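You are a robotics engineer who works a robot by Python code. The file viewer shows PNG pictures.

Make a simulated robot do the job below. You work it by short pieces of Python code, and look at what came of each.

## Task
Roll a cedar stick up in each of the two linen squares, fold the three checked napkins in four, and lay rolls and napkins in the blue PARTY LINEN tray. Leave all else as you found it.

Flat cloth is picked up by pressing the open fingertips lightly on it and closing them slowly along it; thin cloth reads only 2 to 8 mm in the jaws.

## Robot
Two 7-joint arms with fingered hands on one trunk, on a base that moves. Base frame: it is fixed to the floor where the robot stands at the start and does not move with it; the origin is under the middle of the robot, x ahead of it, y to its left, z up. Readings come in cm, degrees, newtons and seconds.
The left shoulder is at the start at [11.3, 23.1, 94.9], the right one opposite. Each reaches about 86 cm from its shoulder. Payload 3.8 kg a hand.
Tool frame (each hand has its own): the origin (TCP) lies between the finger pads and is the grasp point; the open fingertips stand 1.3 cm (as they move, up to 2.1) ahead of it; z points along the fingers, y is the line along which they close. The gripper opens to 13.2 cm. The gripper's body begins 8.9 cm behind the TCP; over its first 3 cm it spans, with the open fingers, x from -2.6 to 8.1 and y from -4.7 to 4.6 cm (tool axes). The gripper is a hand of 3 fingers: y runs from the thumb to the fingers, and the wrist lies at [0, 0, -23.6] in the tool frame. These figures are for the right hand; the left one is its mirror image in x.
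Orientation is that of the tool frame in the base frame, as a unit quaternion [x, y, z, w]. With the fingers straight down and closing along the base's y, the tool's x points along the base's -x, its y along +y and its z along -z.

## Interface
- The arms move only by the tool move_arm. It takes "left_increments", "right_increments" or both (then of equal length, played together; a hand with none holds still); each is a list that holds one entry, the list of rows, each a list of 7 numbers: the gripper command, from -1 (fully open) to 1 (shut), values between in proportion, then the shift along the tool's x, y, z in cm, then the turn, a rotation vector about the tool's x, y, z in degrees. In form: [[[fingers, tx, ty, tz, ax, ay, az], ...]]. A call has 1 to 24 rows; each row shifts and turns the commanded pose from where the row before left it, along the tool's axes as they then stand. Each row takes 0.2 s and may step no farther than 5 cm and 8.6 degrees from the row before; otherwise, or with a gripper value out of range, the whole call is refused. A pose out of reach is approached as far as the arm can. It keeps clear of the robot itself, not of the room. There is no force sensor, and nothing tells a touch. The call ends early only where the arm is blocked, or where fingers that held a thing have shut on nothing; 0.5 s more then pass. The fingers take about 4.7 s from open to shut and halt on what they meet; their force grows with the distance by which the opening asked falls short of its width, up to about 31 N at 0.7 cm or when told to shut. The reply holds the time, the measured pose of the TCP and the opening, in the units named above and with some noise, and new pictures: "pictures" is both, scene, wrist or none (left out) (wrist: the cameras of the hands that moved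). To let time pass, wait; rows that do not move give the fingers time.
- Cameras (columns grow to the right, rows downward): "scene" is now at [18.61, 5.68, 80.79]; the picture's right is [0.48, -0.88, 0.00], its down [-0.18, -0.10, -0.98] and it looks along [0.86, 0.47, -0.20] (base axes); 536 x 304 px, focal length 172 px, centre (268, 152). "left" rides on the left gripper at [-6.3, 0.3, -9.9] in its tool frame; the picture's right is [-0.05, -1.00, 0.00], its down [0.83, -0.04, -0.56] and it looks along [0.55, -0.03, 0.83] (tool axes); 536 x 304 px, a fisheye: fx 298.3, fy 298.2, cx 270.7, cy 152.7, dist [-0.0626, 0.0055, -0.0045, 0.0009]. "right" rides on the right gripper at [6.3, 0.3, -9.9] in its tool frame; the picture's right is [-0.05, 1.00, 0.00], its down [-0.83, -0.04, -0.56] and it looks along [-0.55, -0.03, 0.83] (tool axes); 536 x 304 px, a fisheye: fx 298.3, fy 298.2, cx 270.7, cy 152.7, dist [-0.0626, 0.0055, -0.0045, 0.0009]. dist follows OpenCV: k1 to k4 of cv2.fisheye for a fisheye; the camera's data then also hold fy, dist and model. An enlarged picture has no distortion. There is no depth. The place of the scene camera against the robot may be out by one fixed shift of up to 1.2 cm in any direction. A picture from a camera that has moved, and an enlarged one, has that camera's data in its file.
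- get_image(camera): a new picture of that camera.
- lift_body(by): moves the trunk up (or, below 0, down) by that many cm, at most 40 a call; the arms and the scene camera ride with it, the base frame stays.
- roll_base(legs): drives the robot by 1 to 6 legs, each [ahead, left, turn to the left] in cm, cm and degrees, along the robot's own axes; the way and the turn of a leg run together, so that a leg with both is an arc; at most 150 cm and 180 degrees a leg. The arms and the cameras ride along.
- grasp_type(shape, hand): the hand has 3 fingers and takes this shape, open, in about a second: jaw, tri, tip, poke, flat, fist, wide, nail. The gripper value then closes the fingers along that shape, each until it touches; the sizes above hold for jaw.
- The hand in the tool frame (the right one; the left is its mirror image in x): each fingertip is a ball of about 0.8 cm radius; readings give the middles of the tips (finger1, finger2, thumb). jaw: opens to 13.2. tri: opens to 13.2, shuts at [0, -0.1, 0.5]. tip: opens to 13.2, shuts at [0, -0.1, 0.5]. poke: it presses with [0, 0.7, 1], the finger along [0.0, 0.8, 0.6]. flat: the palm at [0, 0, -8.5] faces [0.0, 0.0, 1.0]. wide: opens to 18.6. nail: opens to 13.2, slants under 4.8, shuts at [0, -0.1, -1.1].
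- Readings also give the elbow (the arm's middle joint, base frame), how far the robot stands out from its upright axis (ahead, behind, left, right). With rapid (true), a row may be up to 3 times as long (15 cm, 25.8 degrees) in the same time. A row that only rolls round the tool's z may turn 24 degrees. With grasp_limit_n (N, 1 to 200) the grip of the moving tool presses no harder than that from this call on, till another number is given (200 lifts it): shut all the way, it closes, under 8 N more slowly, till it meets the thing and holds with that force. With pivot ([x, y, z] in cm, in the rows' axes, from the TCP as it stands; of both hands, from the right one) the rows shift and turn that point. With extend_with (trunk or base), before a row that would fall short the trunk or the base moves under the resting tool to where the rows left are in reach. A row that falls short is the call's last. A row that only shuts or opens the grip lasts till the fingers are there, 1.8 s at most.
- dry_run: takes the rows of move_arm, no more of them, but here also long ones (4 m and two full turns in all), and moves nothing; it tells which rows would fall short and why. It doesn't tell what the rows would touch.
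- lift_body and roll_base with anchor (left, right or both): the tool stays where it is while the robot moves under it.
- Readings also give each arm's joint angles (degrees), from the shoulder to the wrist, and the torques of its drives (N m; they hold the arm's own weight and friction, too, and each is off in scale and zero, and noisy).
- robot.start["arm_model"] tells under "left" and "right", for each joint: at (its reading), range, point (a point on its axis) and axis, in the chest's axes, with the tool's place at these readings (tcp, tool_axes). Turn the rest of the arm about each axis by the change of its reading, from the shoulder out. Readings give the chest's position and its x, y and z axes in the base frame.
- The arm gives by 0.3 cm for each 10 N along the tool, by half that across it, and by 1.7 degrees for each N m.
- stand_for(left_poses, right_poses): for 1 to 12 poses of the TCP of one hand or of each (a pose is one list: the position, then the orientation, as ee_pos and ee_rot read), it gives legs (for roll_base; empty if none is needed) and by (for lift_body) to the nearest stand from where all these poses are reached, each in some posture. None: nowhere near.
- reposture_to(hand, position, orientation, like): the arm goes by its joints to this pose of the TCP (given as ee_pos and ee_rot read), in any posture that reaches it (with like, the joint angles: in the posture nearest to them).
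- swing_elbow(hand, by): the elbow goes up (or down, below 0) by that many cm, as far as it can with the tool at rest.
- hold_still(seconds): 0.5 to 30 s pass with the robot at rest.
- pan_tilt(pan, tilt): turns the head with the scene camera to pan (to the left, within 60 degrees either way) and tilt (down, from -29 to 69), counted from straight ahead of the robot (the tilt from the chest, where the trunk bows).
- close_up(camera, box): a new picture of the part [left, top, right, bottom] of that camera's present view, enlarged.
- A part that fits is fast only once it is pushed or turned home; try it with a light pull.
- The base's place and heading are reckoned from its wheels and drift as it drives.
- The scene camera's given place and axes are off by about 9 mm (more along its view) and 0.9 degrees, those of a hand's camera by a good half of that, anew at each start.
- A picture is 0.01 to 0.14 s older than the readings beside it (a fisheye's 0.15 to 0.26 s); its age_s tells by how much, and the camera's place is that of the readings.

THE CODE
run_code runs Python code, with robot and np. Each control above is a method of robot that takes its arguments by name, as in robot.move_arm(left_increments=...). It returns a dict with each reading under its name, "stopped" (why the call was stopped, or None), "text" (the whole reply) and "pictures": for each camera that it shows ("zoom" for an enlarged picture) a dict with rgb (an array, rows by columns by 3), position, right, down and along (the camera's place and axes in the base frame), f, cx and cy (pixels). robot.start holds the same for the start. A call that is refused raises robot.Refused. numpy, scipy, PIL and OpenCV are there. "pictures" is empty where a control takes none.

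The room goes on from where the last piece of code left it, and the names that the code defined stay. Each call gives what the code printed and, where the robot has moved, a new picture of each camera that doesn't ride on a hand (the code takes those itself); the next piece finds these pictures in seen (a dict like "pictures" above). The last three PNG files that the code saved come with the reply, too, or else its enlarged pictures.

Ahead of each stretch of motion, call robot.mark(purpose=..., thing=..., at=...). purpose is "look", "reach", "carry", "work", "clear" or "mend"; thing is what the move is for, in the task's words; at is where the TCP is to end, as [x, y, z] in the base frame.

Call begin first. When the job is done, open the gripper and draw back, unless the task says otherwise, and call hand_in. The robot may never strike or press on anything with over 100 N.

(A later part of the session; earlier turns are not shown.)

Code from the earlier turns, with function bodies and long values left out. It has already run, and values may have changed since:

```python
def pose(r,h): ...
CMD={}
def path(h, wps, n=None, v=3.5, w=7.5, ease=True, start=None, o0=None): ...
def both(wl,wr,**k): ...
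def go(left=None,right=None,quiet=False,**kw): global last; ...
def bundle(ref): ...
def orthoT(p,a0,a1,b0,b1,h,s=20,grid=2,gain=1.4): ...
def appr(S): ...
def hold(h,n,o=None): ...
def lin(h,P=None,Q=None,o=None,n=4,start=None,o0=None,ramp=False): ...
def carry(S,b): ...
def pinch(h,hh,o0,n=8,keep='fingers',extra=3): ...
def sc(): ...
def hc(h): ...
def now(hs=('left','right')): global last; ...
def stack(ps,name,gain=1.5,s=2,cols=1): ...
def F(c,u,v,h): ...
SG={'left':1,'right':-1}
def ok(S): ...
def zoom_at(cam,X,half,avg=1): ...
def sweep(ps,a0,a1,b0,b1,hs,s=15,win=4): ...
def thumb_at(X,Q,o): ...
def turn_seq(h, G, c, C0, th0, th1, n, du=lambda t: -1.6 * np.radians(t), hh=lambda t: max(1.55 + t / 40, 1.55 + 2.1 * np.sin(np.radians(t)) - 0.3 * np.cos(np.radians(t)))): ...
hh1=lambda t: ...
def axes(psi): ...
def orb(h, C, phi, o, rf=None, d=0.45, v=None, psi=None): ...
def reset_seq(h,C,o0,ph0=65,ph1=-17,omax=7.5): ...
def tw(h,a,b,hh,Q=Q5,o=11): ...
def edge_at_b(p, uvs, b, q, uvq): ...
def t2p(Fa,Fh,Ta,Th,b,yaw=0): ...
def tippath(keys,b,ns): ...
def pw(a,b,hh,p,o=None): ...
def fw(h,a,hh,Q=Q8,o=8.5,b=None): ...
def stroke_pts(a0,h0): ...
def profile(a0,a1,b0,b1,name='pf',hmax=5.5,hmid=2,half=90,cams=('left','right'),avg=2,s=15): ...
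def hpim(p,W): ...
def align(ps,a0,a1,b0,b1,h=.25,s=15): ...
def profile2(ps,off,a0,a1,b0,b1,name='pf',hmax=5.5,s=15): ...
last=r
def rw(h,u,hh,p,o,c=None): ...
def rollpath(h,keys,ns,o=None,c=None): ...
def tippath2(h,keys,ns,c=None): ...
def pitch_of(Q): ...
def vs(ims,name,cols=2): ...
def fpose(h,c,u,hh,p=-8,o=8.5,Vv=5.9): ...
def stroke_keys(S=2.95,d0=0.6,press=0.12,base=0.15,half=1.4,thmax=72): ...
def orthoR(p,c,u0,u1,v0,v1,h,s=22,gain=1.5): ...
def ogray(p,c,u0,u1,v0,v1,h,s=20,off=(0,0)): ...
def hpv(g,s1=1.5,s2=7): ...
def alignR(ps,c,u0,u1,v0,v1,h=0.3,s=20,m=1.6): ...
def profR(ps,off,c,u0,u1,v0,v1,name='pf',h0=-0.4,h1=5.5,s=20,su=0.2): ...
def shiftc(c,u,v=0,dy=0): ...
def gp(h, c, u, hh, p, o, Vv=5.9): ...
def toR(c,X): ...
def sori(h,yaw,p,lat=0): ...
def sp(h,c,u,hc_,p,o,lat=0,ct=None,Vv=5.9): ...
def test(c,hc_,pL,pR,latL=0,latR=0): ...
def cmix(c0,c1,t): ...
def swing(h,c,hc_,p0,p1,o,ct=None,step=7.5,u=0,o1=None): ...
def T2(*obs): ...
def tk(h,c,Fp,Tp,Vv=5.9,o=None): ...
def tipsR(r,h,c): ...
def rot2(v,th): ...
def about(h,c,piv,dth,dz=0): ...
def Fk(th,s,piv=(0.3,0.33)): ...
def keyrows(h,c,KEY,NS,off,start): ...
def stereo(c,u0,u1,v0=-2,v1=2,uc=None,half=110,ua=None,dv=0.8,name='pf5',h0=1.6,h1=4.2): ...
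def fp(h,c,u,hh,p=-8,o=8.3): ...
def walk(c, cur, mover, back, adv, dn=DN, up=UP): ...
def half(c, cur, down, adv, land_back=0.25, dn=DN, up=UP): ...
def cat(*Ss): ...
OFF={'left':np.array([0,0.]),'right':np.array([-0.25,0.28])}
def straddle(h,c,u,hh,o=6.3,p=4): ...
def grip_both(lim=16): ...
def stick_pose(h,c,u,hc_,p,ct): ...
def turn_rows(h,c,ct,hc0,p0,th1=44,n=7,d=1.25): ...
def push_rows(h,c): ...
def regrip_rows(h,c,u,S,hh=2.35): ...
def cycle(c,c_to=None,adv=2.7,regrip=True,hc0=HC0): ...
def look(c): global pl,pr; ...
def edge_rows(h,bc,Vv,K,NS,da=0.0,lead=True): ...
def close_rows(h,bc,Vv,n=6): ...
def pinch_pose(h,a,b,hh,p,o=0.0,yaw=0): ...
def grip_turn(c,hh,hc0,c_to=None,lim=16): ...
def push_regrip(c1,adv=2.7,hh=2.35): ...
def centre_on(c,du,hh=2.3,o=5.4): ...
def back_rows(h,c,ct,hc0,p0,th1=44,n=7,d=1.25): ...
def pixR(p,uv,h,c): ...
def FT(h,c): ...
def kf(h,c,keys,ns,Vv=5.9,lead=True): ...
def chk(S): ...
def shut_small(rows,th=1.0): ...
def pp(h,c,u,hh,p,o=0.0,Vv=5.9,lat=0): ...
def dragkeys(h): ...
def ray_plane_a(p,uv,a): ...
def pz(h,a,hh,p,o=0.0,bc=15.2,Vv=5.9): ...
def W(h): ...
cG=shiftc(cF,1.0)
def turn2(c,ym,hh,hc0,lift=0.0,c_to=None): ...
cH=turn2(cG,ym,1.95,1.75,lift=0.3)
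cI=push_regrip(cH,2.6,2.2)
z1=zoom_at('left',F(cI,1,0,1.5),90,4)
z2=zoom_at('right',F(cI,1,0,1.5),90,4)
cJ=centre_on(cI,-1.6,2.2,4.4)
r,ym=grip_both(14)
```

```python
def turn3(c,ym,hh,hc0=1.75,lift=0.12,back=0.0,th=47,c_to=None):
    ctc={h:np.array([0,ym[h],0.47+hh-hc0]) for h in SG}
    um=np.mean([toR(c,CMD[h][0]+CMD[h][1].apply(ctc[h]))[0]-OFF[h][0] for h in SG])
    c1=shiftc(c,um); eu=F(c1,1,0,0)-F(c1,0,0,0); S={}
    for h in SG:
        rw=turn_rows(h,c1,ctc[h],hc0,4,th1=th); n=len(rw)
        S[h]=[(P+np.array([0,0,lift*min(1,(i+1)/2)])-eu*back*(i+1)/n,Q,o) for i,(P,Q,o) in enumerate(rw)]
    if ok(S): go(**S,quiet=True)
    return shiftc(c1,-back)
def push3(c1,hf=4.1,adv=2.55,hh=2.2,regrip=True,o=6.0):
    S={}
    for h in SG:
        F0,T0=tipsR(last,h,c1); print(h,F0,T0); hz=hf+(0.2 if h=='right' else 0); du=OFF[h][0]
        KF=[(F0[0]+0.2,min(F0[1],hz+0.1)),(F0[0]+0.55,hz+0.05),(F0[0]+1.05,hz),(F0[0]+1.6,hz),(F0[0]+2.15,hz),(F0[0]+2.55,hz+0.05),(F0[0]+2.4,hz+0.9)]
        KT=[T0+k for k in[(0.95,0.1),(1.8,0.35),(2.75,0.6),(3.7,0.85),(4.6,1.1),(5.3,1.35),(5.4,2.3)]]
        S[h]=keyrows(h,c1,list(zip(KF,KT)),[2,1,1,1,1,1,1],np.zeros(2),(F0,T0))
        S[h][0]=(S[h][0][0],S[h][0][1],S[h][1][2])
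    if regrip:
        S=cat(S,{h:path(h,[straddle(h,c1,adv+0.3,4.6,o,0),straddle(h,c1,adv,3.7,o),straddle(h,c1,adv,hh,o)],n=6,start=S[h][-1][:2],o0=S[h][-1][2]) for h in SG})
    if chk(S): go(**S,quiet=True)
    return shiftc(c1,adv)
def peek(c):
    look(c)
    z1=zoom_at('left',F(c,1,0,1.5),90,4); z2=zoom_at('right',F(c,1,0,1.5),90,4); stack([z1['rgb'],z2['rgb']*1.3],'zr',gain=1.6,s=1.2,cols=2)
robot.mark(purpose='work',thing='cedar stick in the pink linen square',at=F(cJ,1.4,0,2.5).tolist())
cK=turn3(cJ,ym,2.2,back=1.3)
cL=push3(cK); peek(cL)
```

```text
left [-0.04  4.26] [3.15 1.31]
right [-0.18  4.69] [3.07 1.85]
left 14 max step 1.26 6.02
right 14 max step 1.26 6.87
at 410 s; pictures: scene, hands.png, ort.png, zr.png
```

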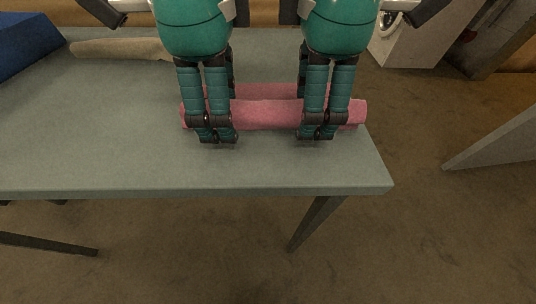

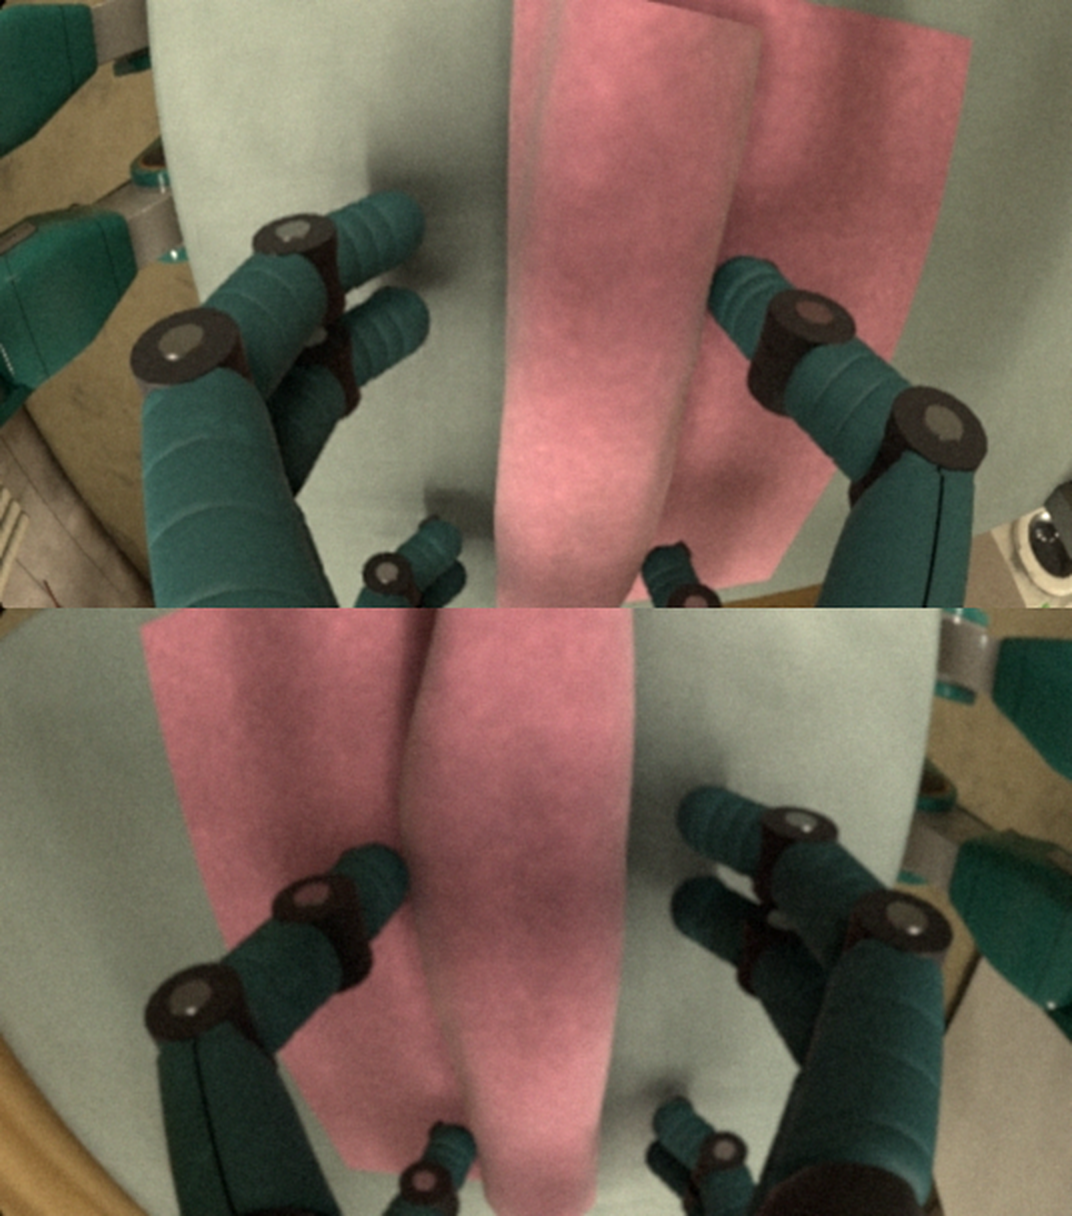

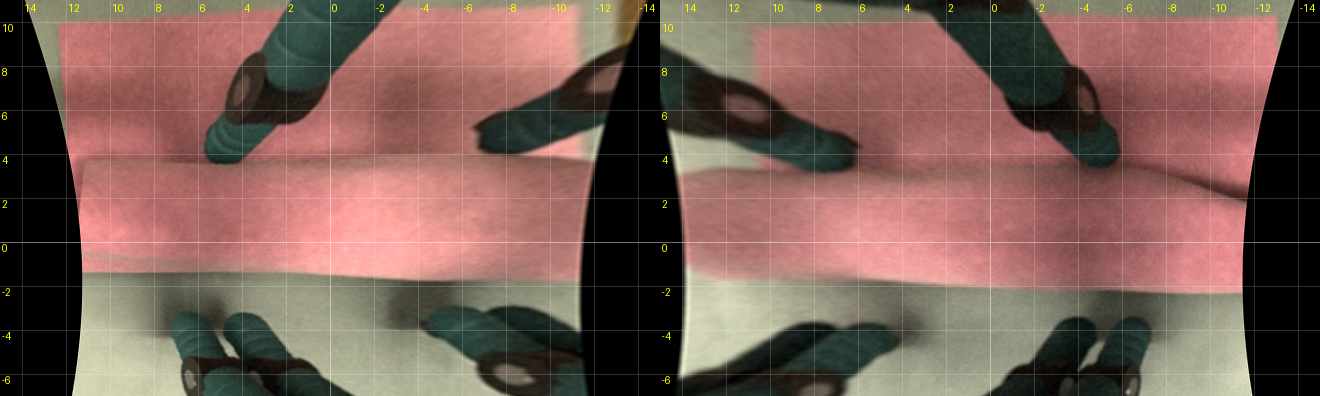

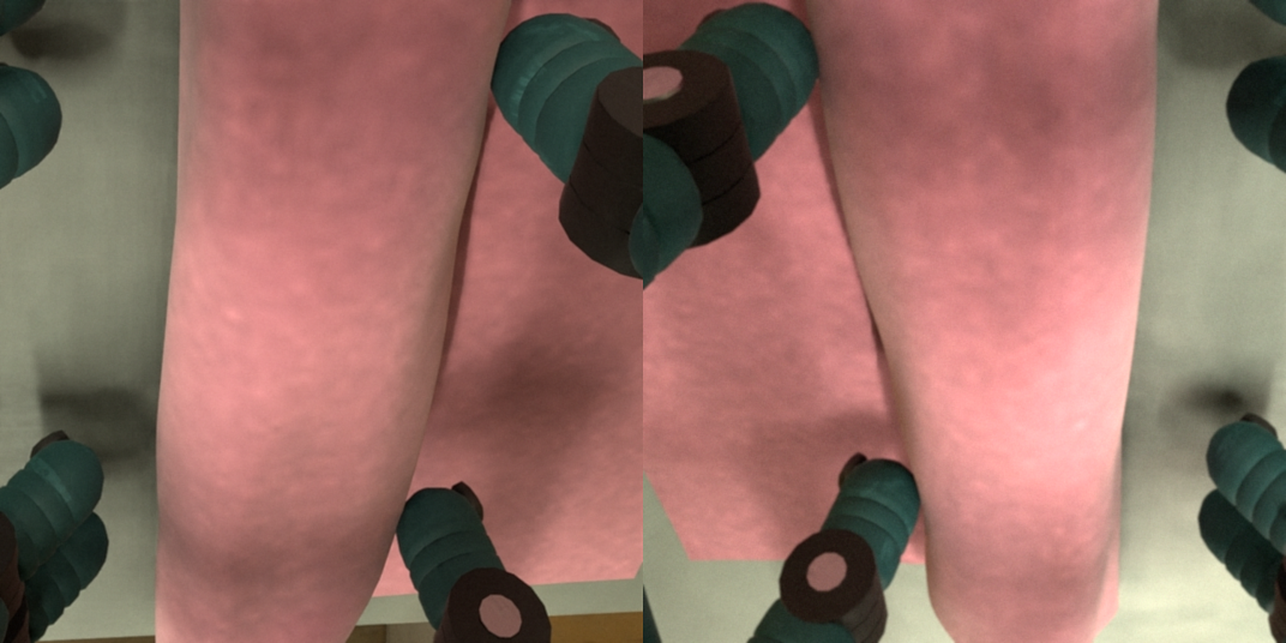

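```python
cM=centre_on(cL,1.0,2.45,5.2)
r,ym=grip_both(14); look(cM)
for h in SG: print(tipsR(last,h,cM))
ps_,du_=stereo(cM,-4,5,-1.5,1.5,ua=(-1,1),h0=2.2,h1=4.4)
```

```text
left gap 1.84 tips y [ 1.39  1.39 -2.62] err [-0.09  0.02  0.11]
right gap 1.98 tips y [ 1.55  1.63 -2.5 ] err [-0.05 -0.01  0.08]
(array([-1.46,  2.27]), array([2.53, 2.72]))
(array([-1.88,  2.58]), array([2.19, 3.05]))
match 0.64 du -0.35
at 416 s; pictures: scene, hands.png, ort.png, pf5.png
```

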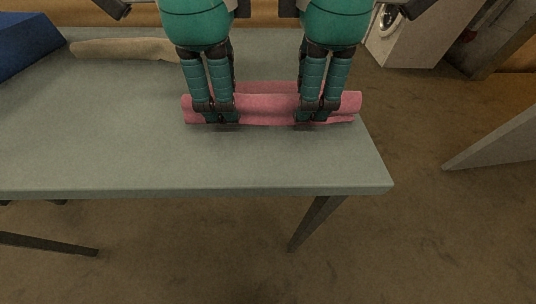

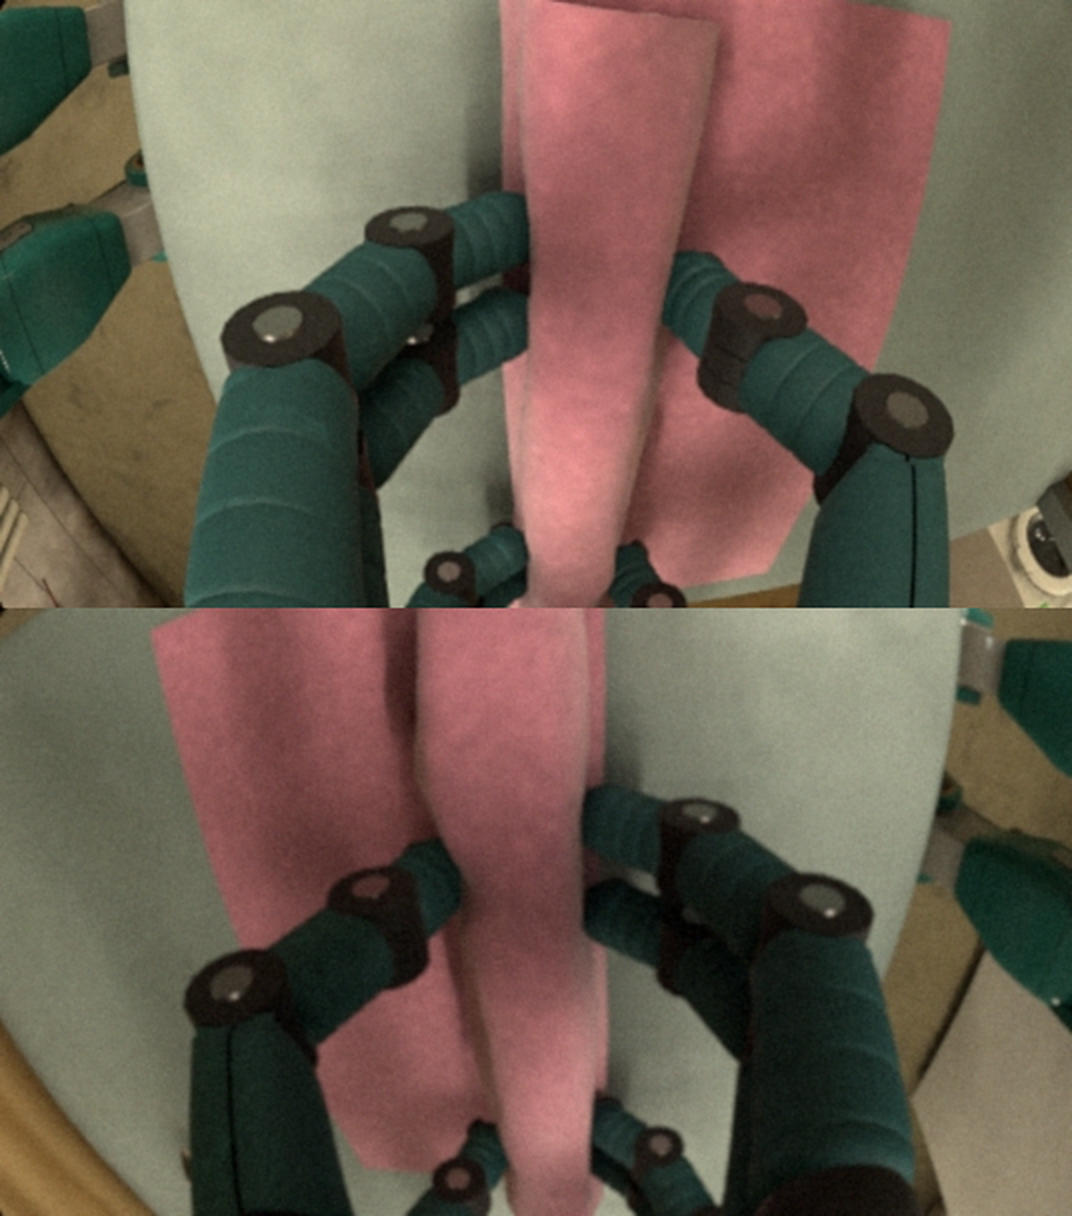

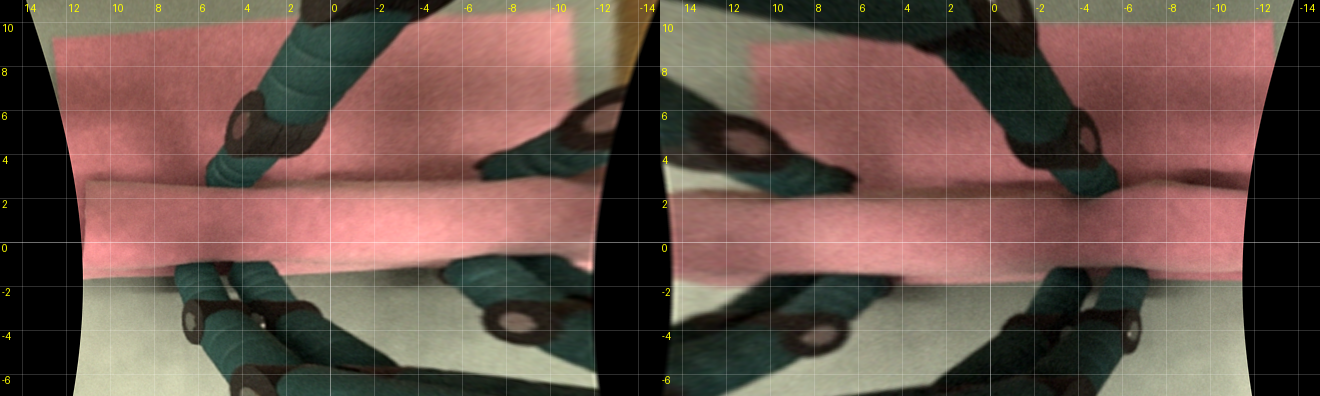

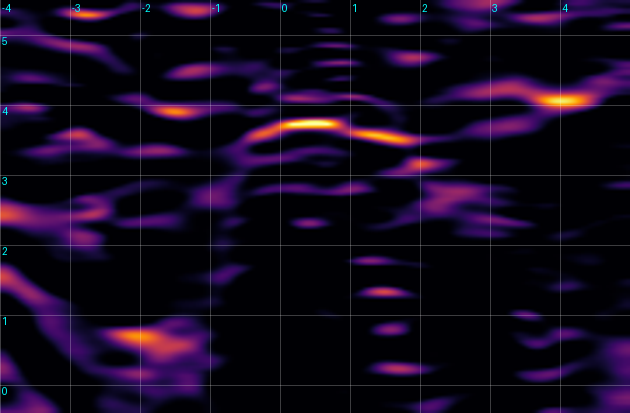

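```python
robot.mark(purpose='work',thing='cedar stick in the pink linen square',at=F(cM,3,0,2.5).tolist())
cN=turn3(cM,ym,2.45,hc0=1.95,lift=0.08,back=0.8)
look(cN)
for h in SG: print(h,tipsR(last,h,cN),last[h+'_finger_gap'],np.round(pose(last,h)[0]-CMD[h][0],2))
```

```text
left (array([-0.02,  4.27]), array([3.02, 1.67])) 1.92 [-0.09 -0.04  0.13]
right (array([-0.07,  4.57]), array([2.9 , 1.91])) 1.98 [-0.04 -0.    0.06]
at 418 s; pictures: scene, hands.png, ort.png
```

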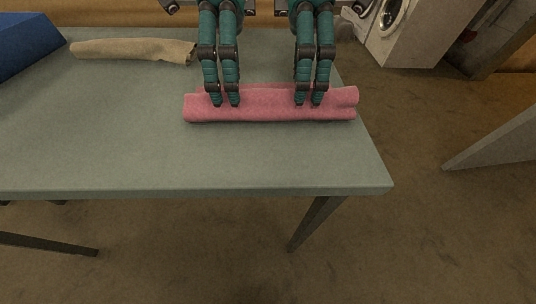

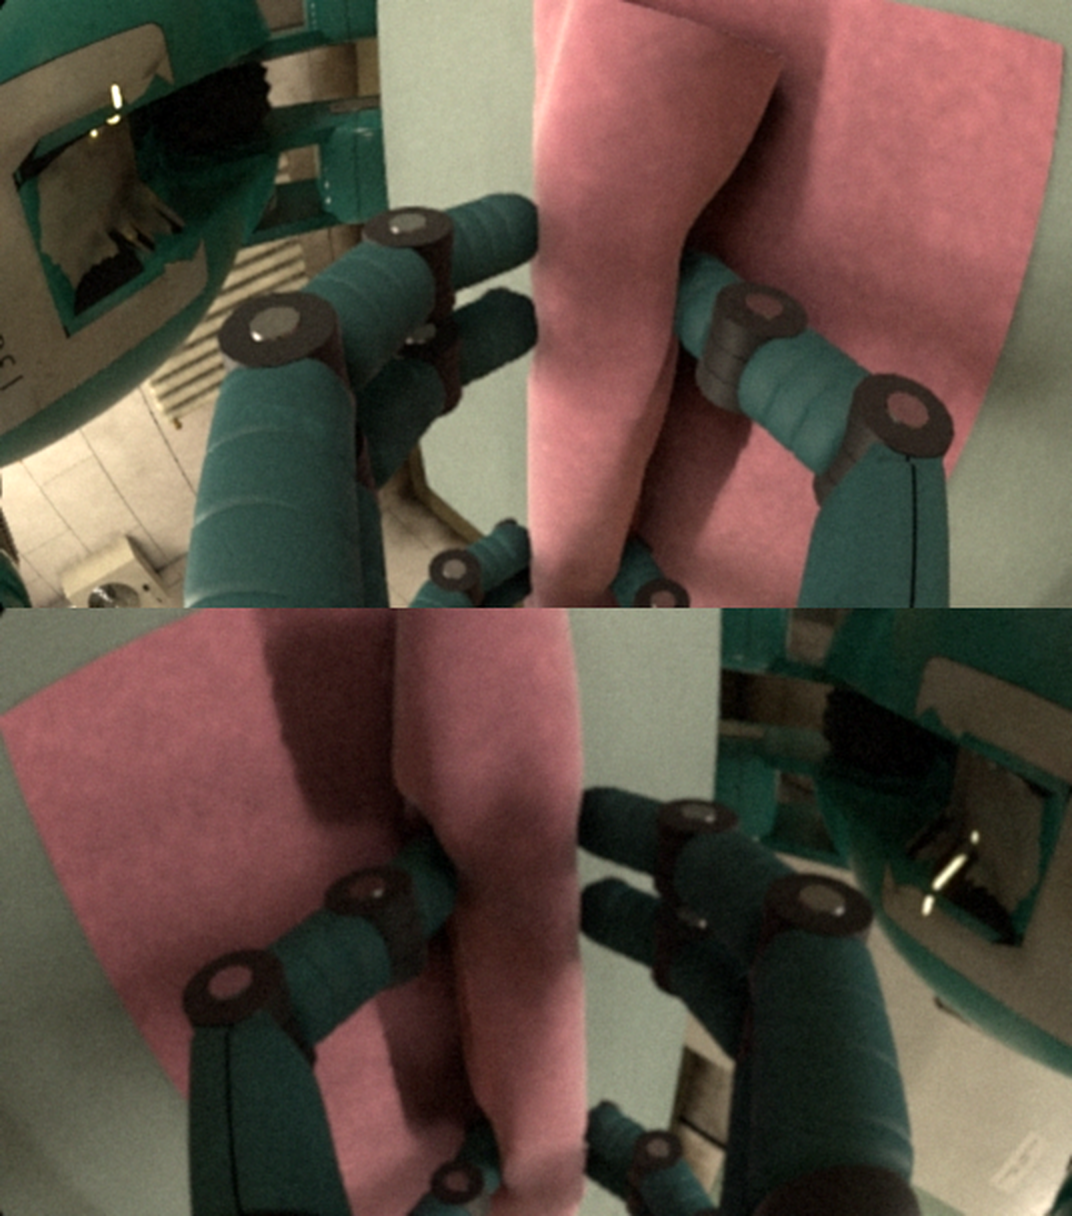

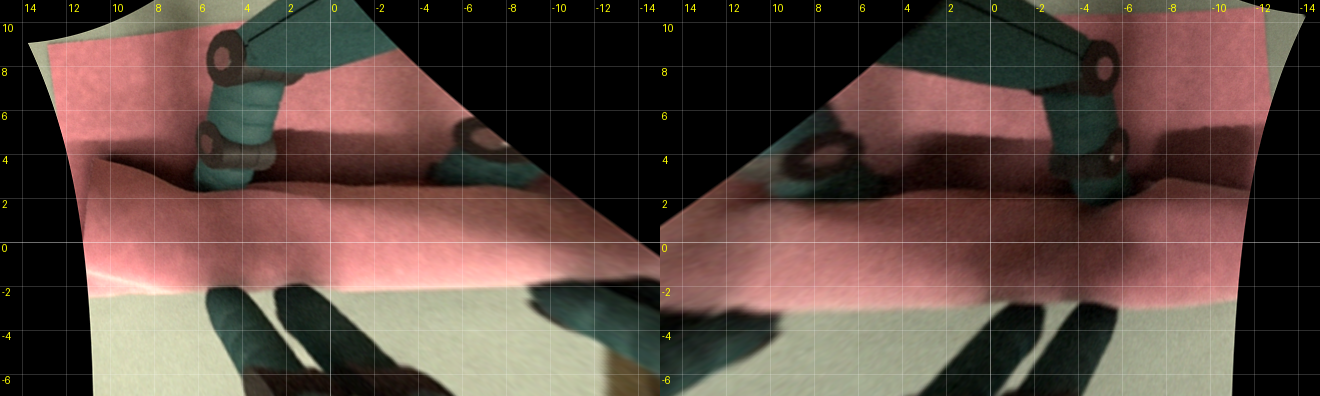

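```python
cO=push3(cN,hf=4.25,adv=3.2,hh=2.4,o=6.2); peek(cO)
for h in SG: print(h,np.round(pose(last,h)[0]-CMD[h][0],2))
```

```text
left [-0.02  4.27] [3.02 1.67]
right [-0.07  4.57] [2.9  1.91]
left 14 max step 1.17 6.31
right 14 max step 1.2 6.36
left [-0.03 -0.01  0.14]
right [ 0.02 -0.03  0.04]
at 425 s; pictures: scene, hands.png, ort.png, zr.png
```

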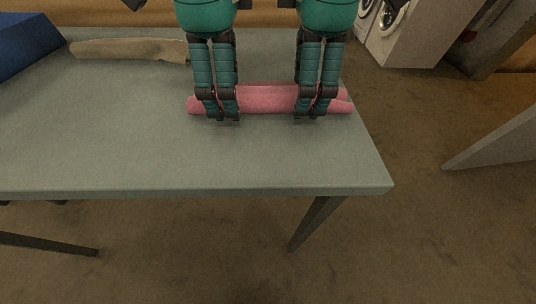

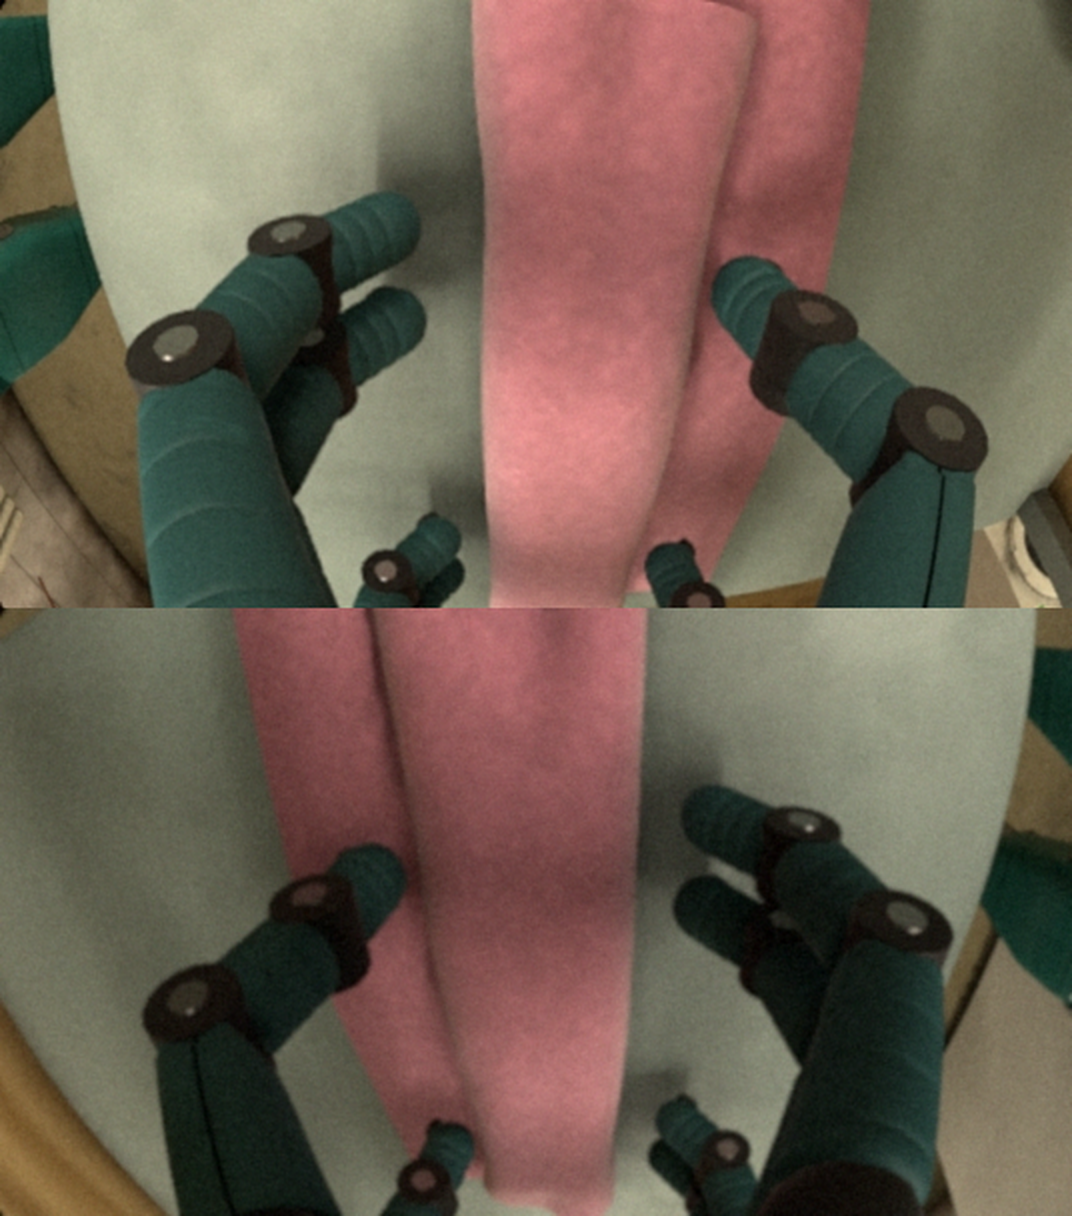

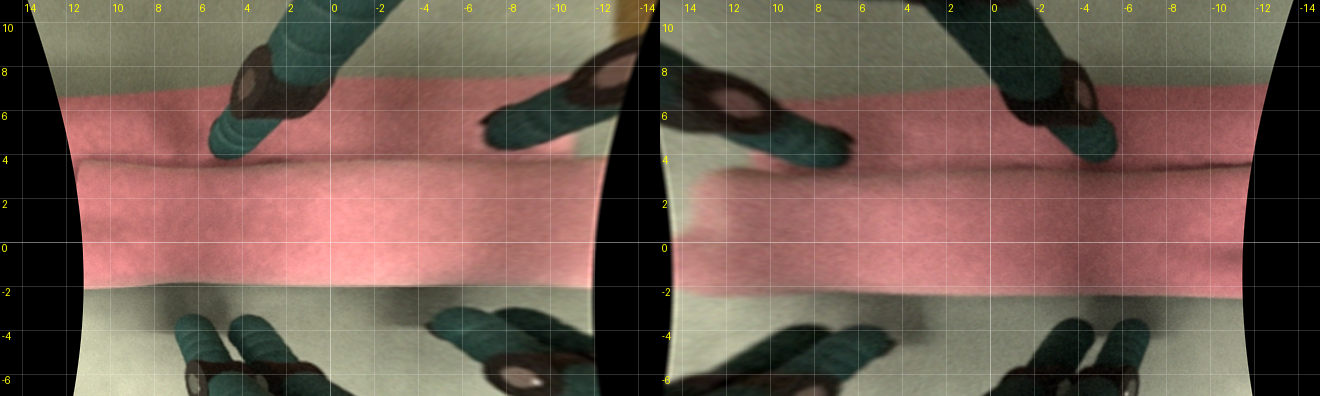

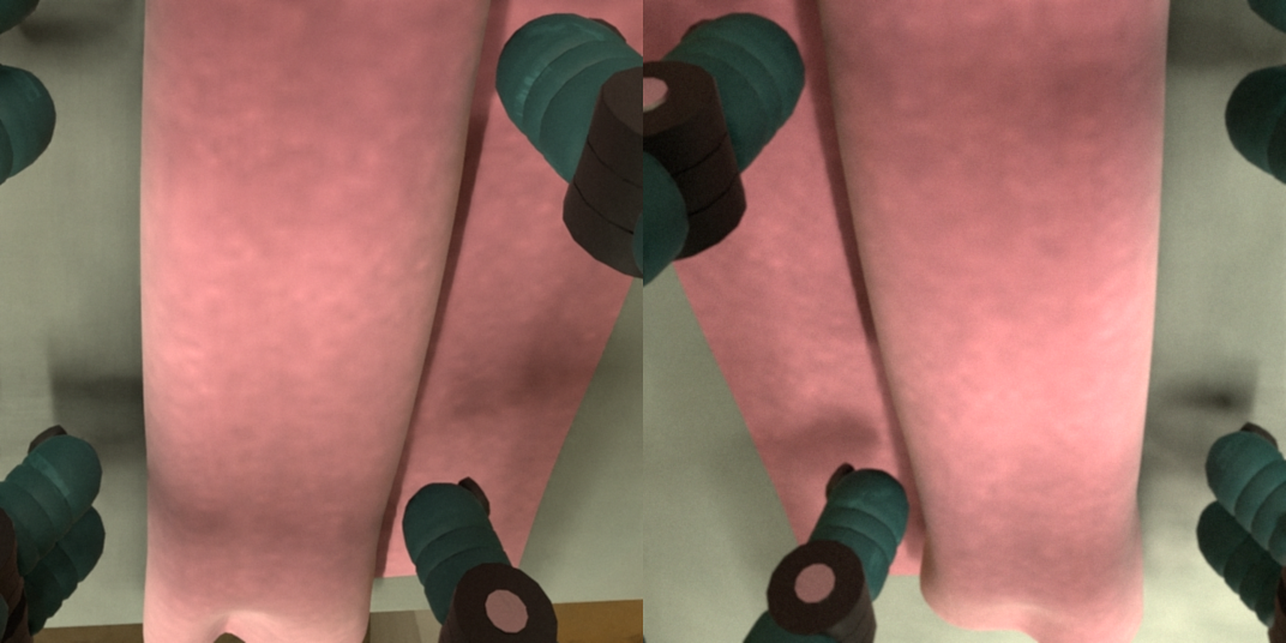

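```python
print(cO)
cP2=centre_on(cO,0.4,2.35,5.4)
r,ym=grip_both(14); look(cP2)
for h in SG: print(tipsR(last,h,cP2))
```

```text
(14.196122928546924, 15.200000000000001, 0)
left gap 2.38 tips y [ 1.81  1.67 -2.49] err [-0.04  0.03  0.05]
right gap 2.14 tips y [ 1.4   1.28 -2.91] err [ 0.02 -0.02  0.11]
(array([-1.77,  2.13]), array([2.44, 2.65]))
(array([-1.56,  2.48]), array([2.67, 2.93]))
at 428 s; pictures: scene, hands.png, ort.png
```

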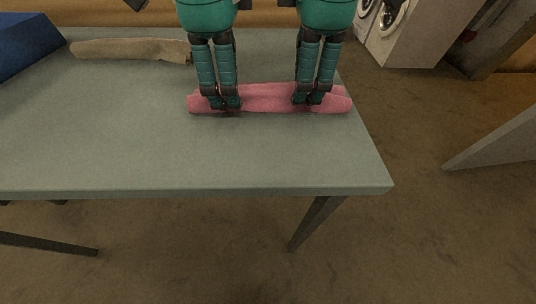

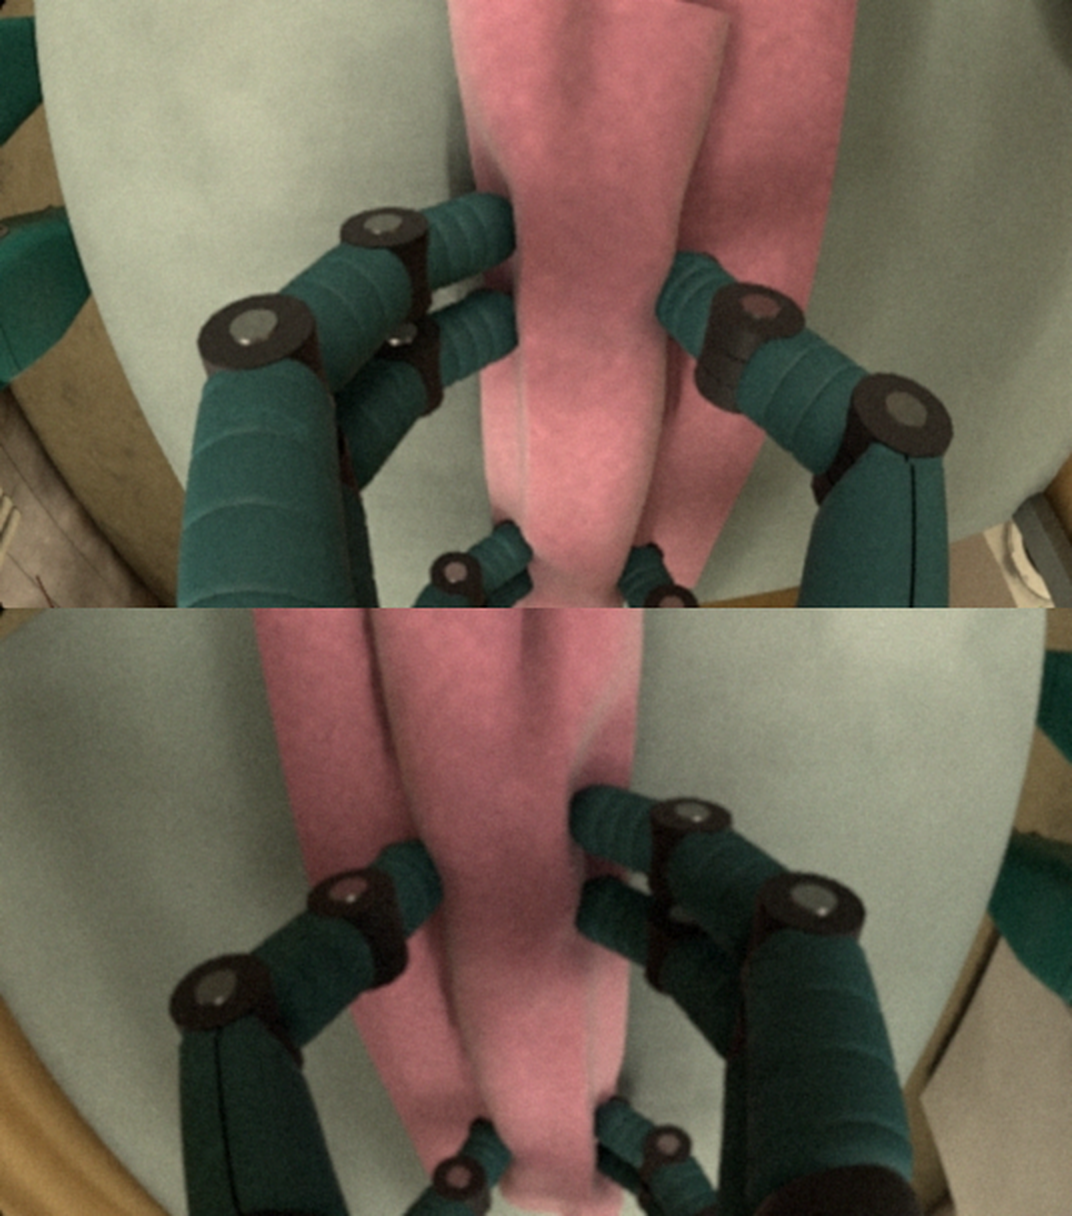

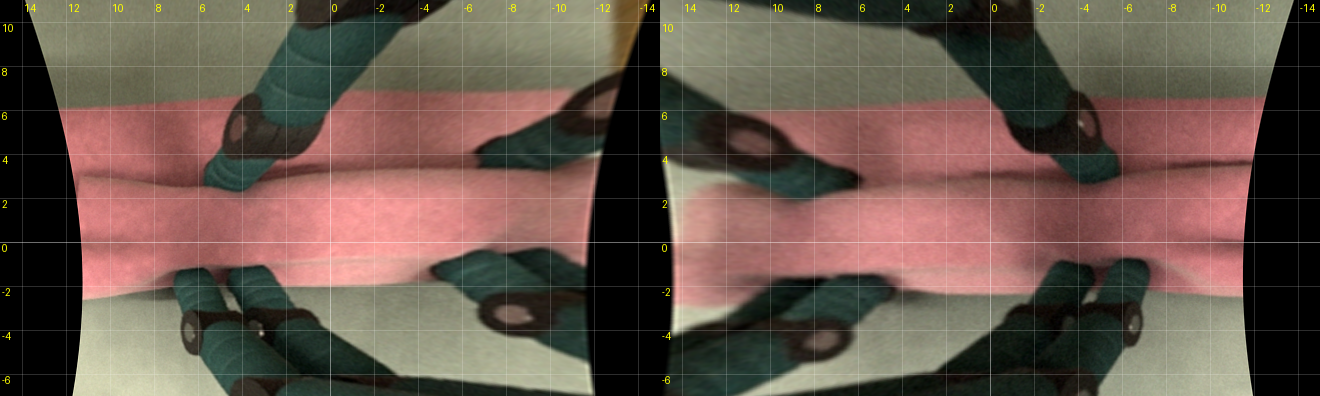

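```python
robot.mark(purpose='work',thing='cedar stick in the pink linen square',at=F(cP2,1,0,2.5).tolist())
cQ=turn3(cP2,ym,2.35,hc0=1.9,lift=0.1,back=3.0)
for h in SG: print(h,last[h+'_finger_gap'],np.round(pose(last,h)[0]-CMD[h][0],2))
cR=push3(cQ,hf=4.25,adv=3.4,hh=2.35,o=6.2); peek(cR)
for h in SG: print(h,np.round(pose(last,h)[0]-CMD[h][0],2))
```

```text
left 2.36 [-0.03 -0.02  0.12]
right 2.16 [0.01 0.05 0.09]
left [-0.06  4.31] [3.18 1.58]
right [-0.21  4.5 ] [2.93 1.76]
left 14 max step 1.18 6.49
right 14 max step 1.16 5.6
left [-0.01  0.03  0.09]
right [0.  0.  0.1]
at 433 s; pictures: scene, hands.png, ort.png, zr.png
```

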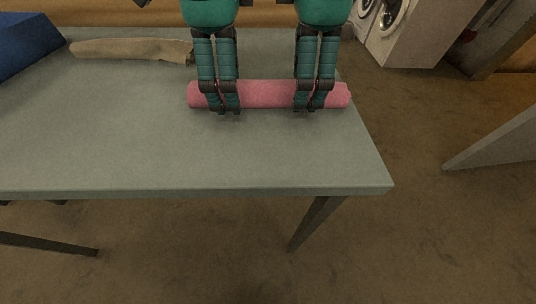

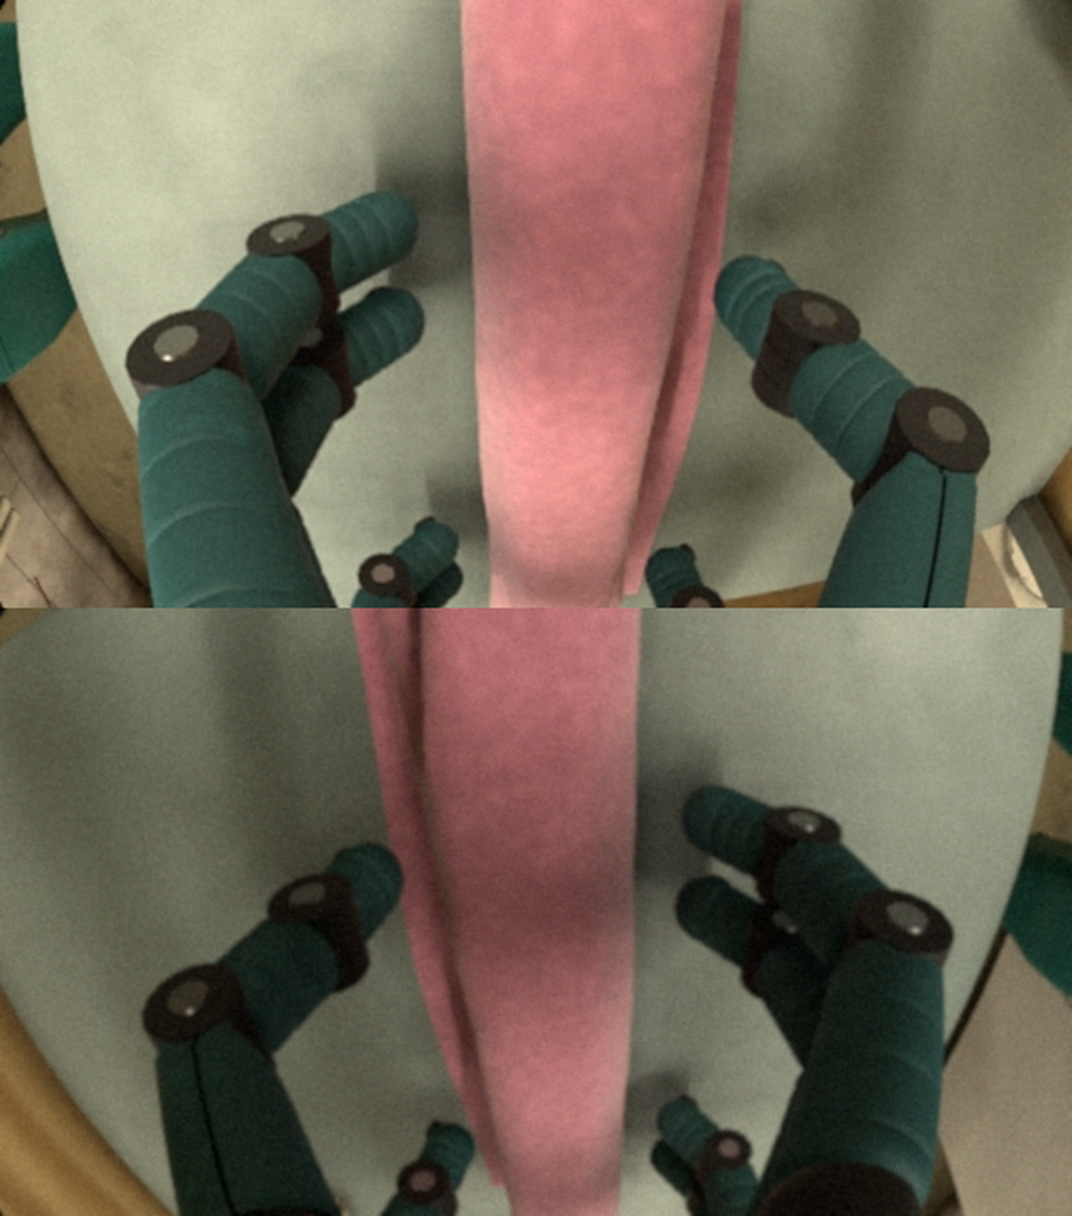

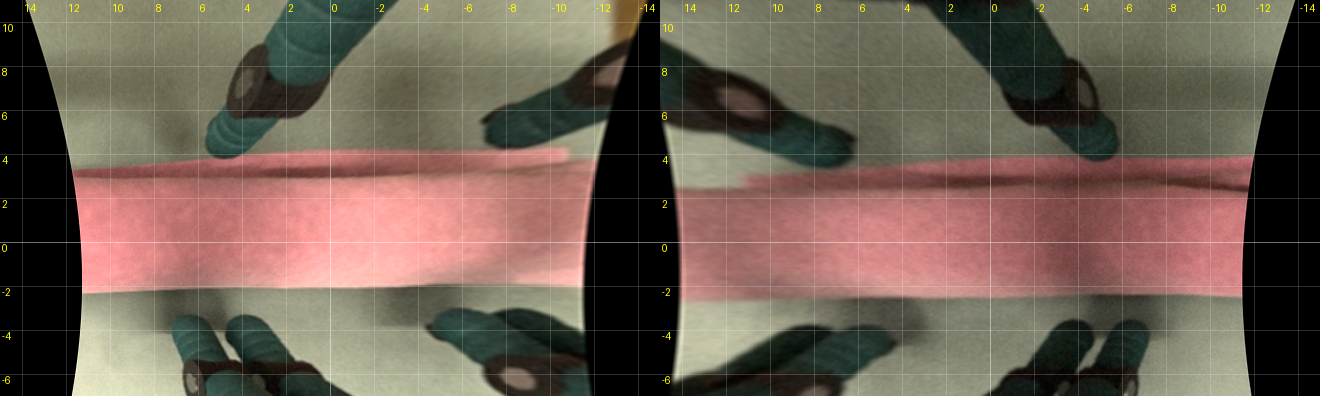

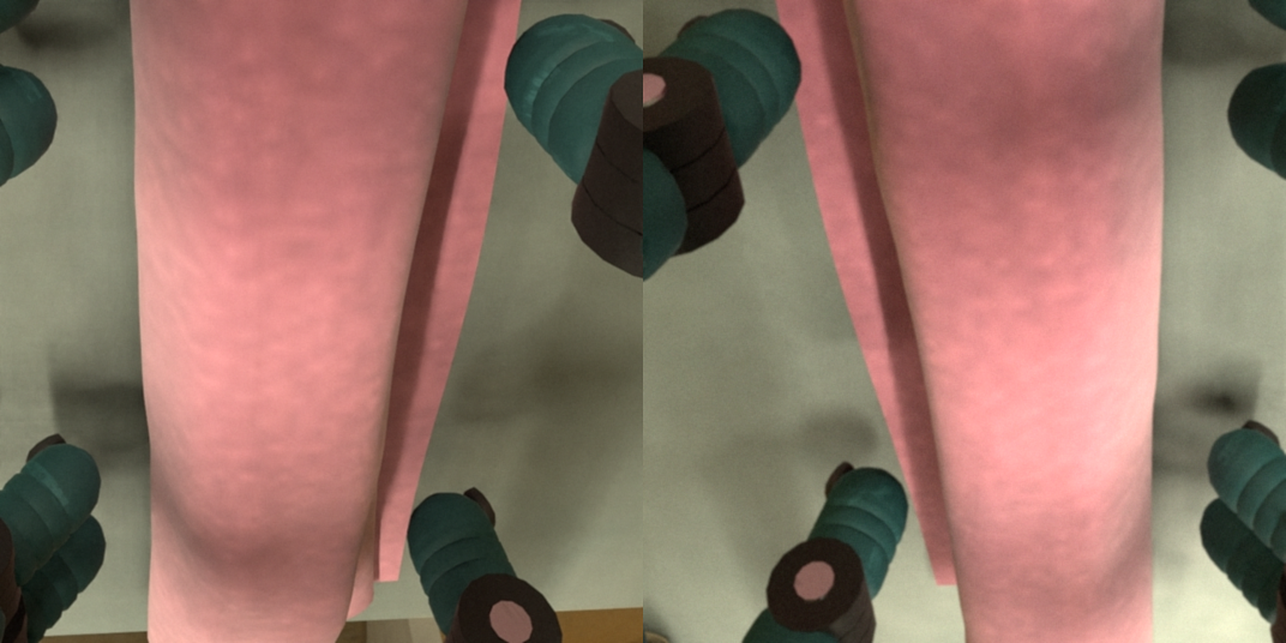

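```python
cS2=centre_on(cR,0.2,2.35,5.2)
r,ym=grip_both(14)
robot.mark(purpose='work',thing='cedar stick in the pink linen square',at=F(cS2,0,0,2.5).tolist())
cU=turn3(cS2,ym,2.35,hc0=1.95,lift=0.1,back=3.0)
for h in SG: print(h,last[h+'_finger_gap'],np.round(pose(last,h)[0]-CMD[h][0],2))
cV=push3(cU,hf=4.35,adv=3.4,regrip=False)
robot.mark(purpose='clear',thing='pink roll',at=F(cV,0,-6,9).tolist())
S=both([straddle('left',cV,0.5,8.5,6.0,0)],[straddle('right',cV,0.5,8.5,6.0,0)],v=2.0); go(**S,quiet=True); peek(cV); print(cV)
```

```text
left gap 1.76 tips y [ 1.73  1.61 -2.27] err [-0.01  0.03  0.1 ]
right gap 1.96 tips y [ 1.76  1.86 -2.28] err [ 0.01 -0.01  0.13]
left 1.72 [ 0.02 -0.05  0.05]
right 1.94 [-0.    0.04  0.09]
left [0.1  4.17] [3.   1.52]
right [-0.14  4.4 ] [2.8  1.83]
left 8 max step 0.9 5.5
right 8 max step 0.9 5.75
(16.500851463824652, 15.200000000000001, 0)
at 443 s; pictures: scene, hands.png, ort.png, zr.png
```

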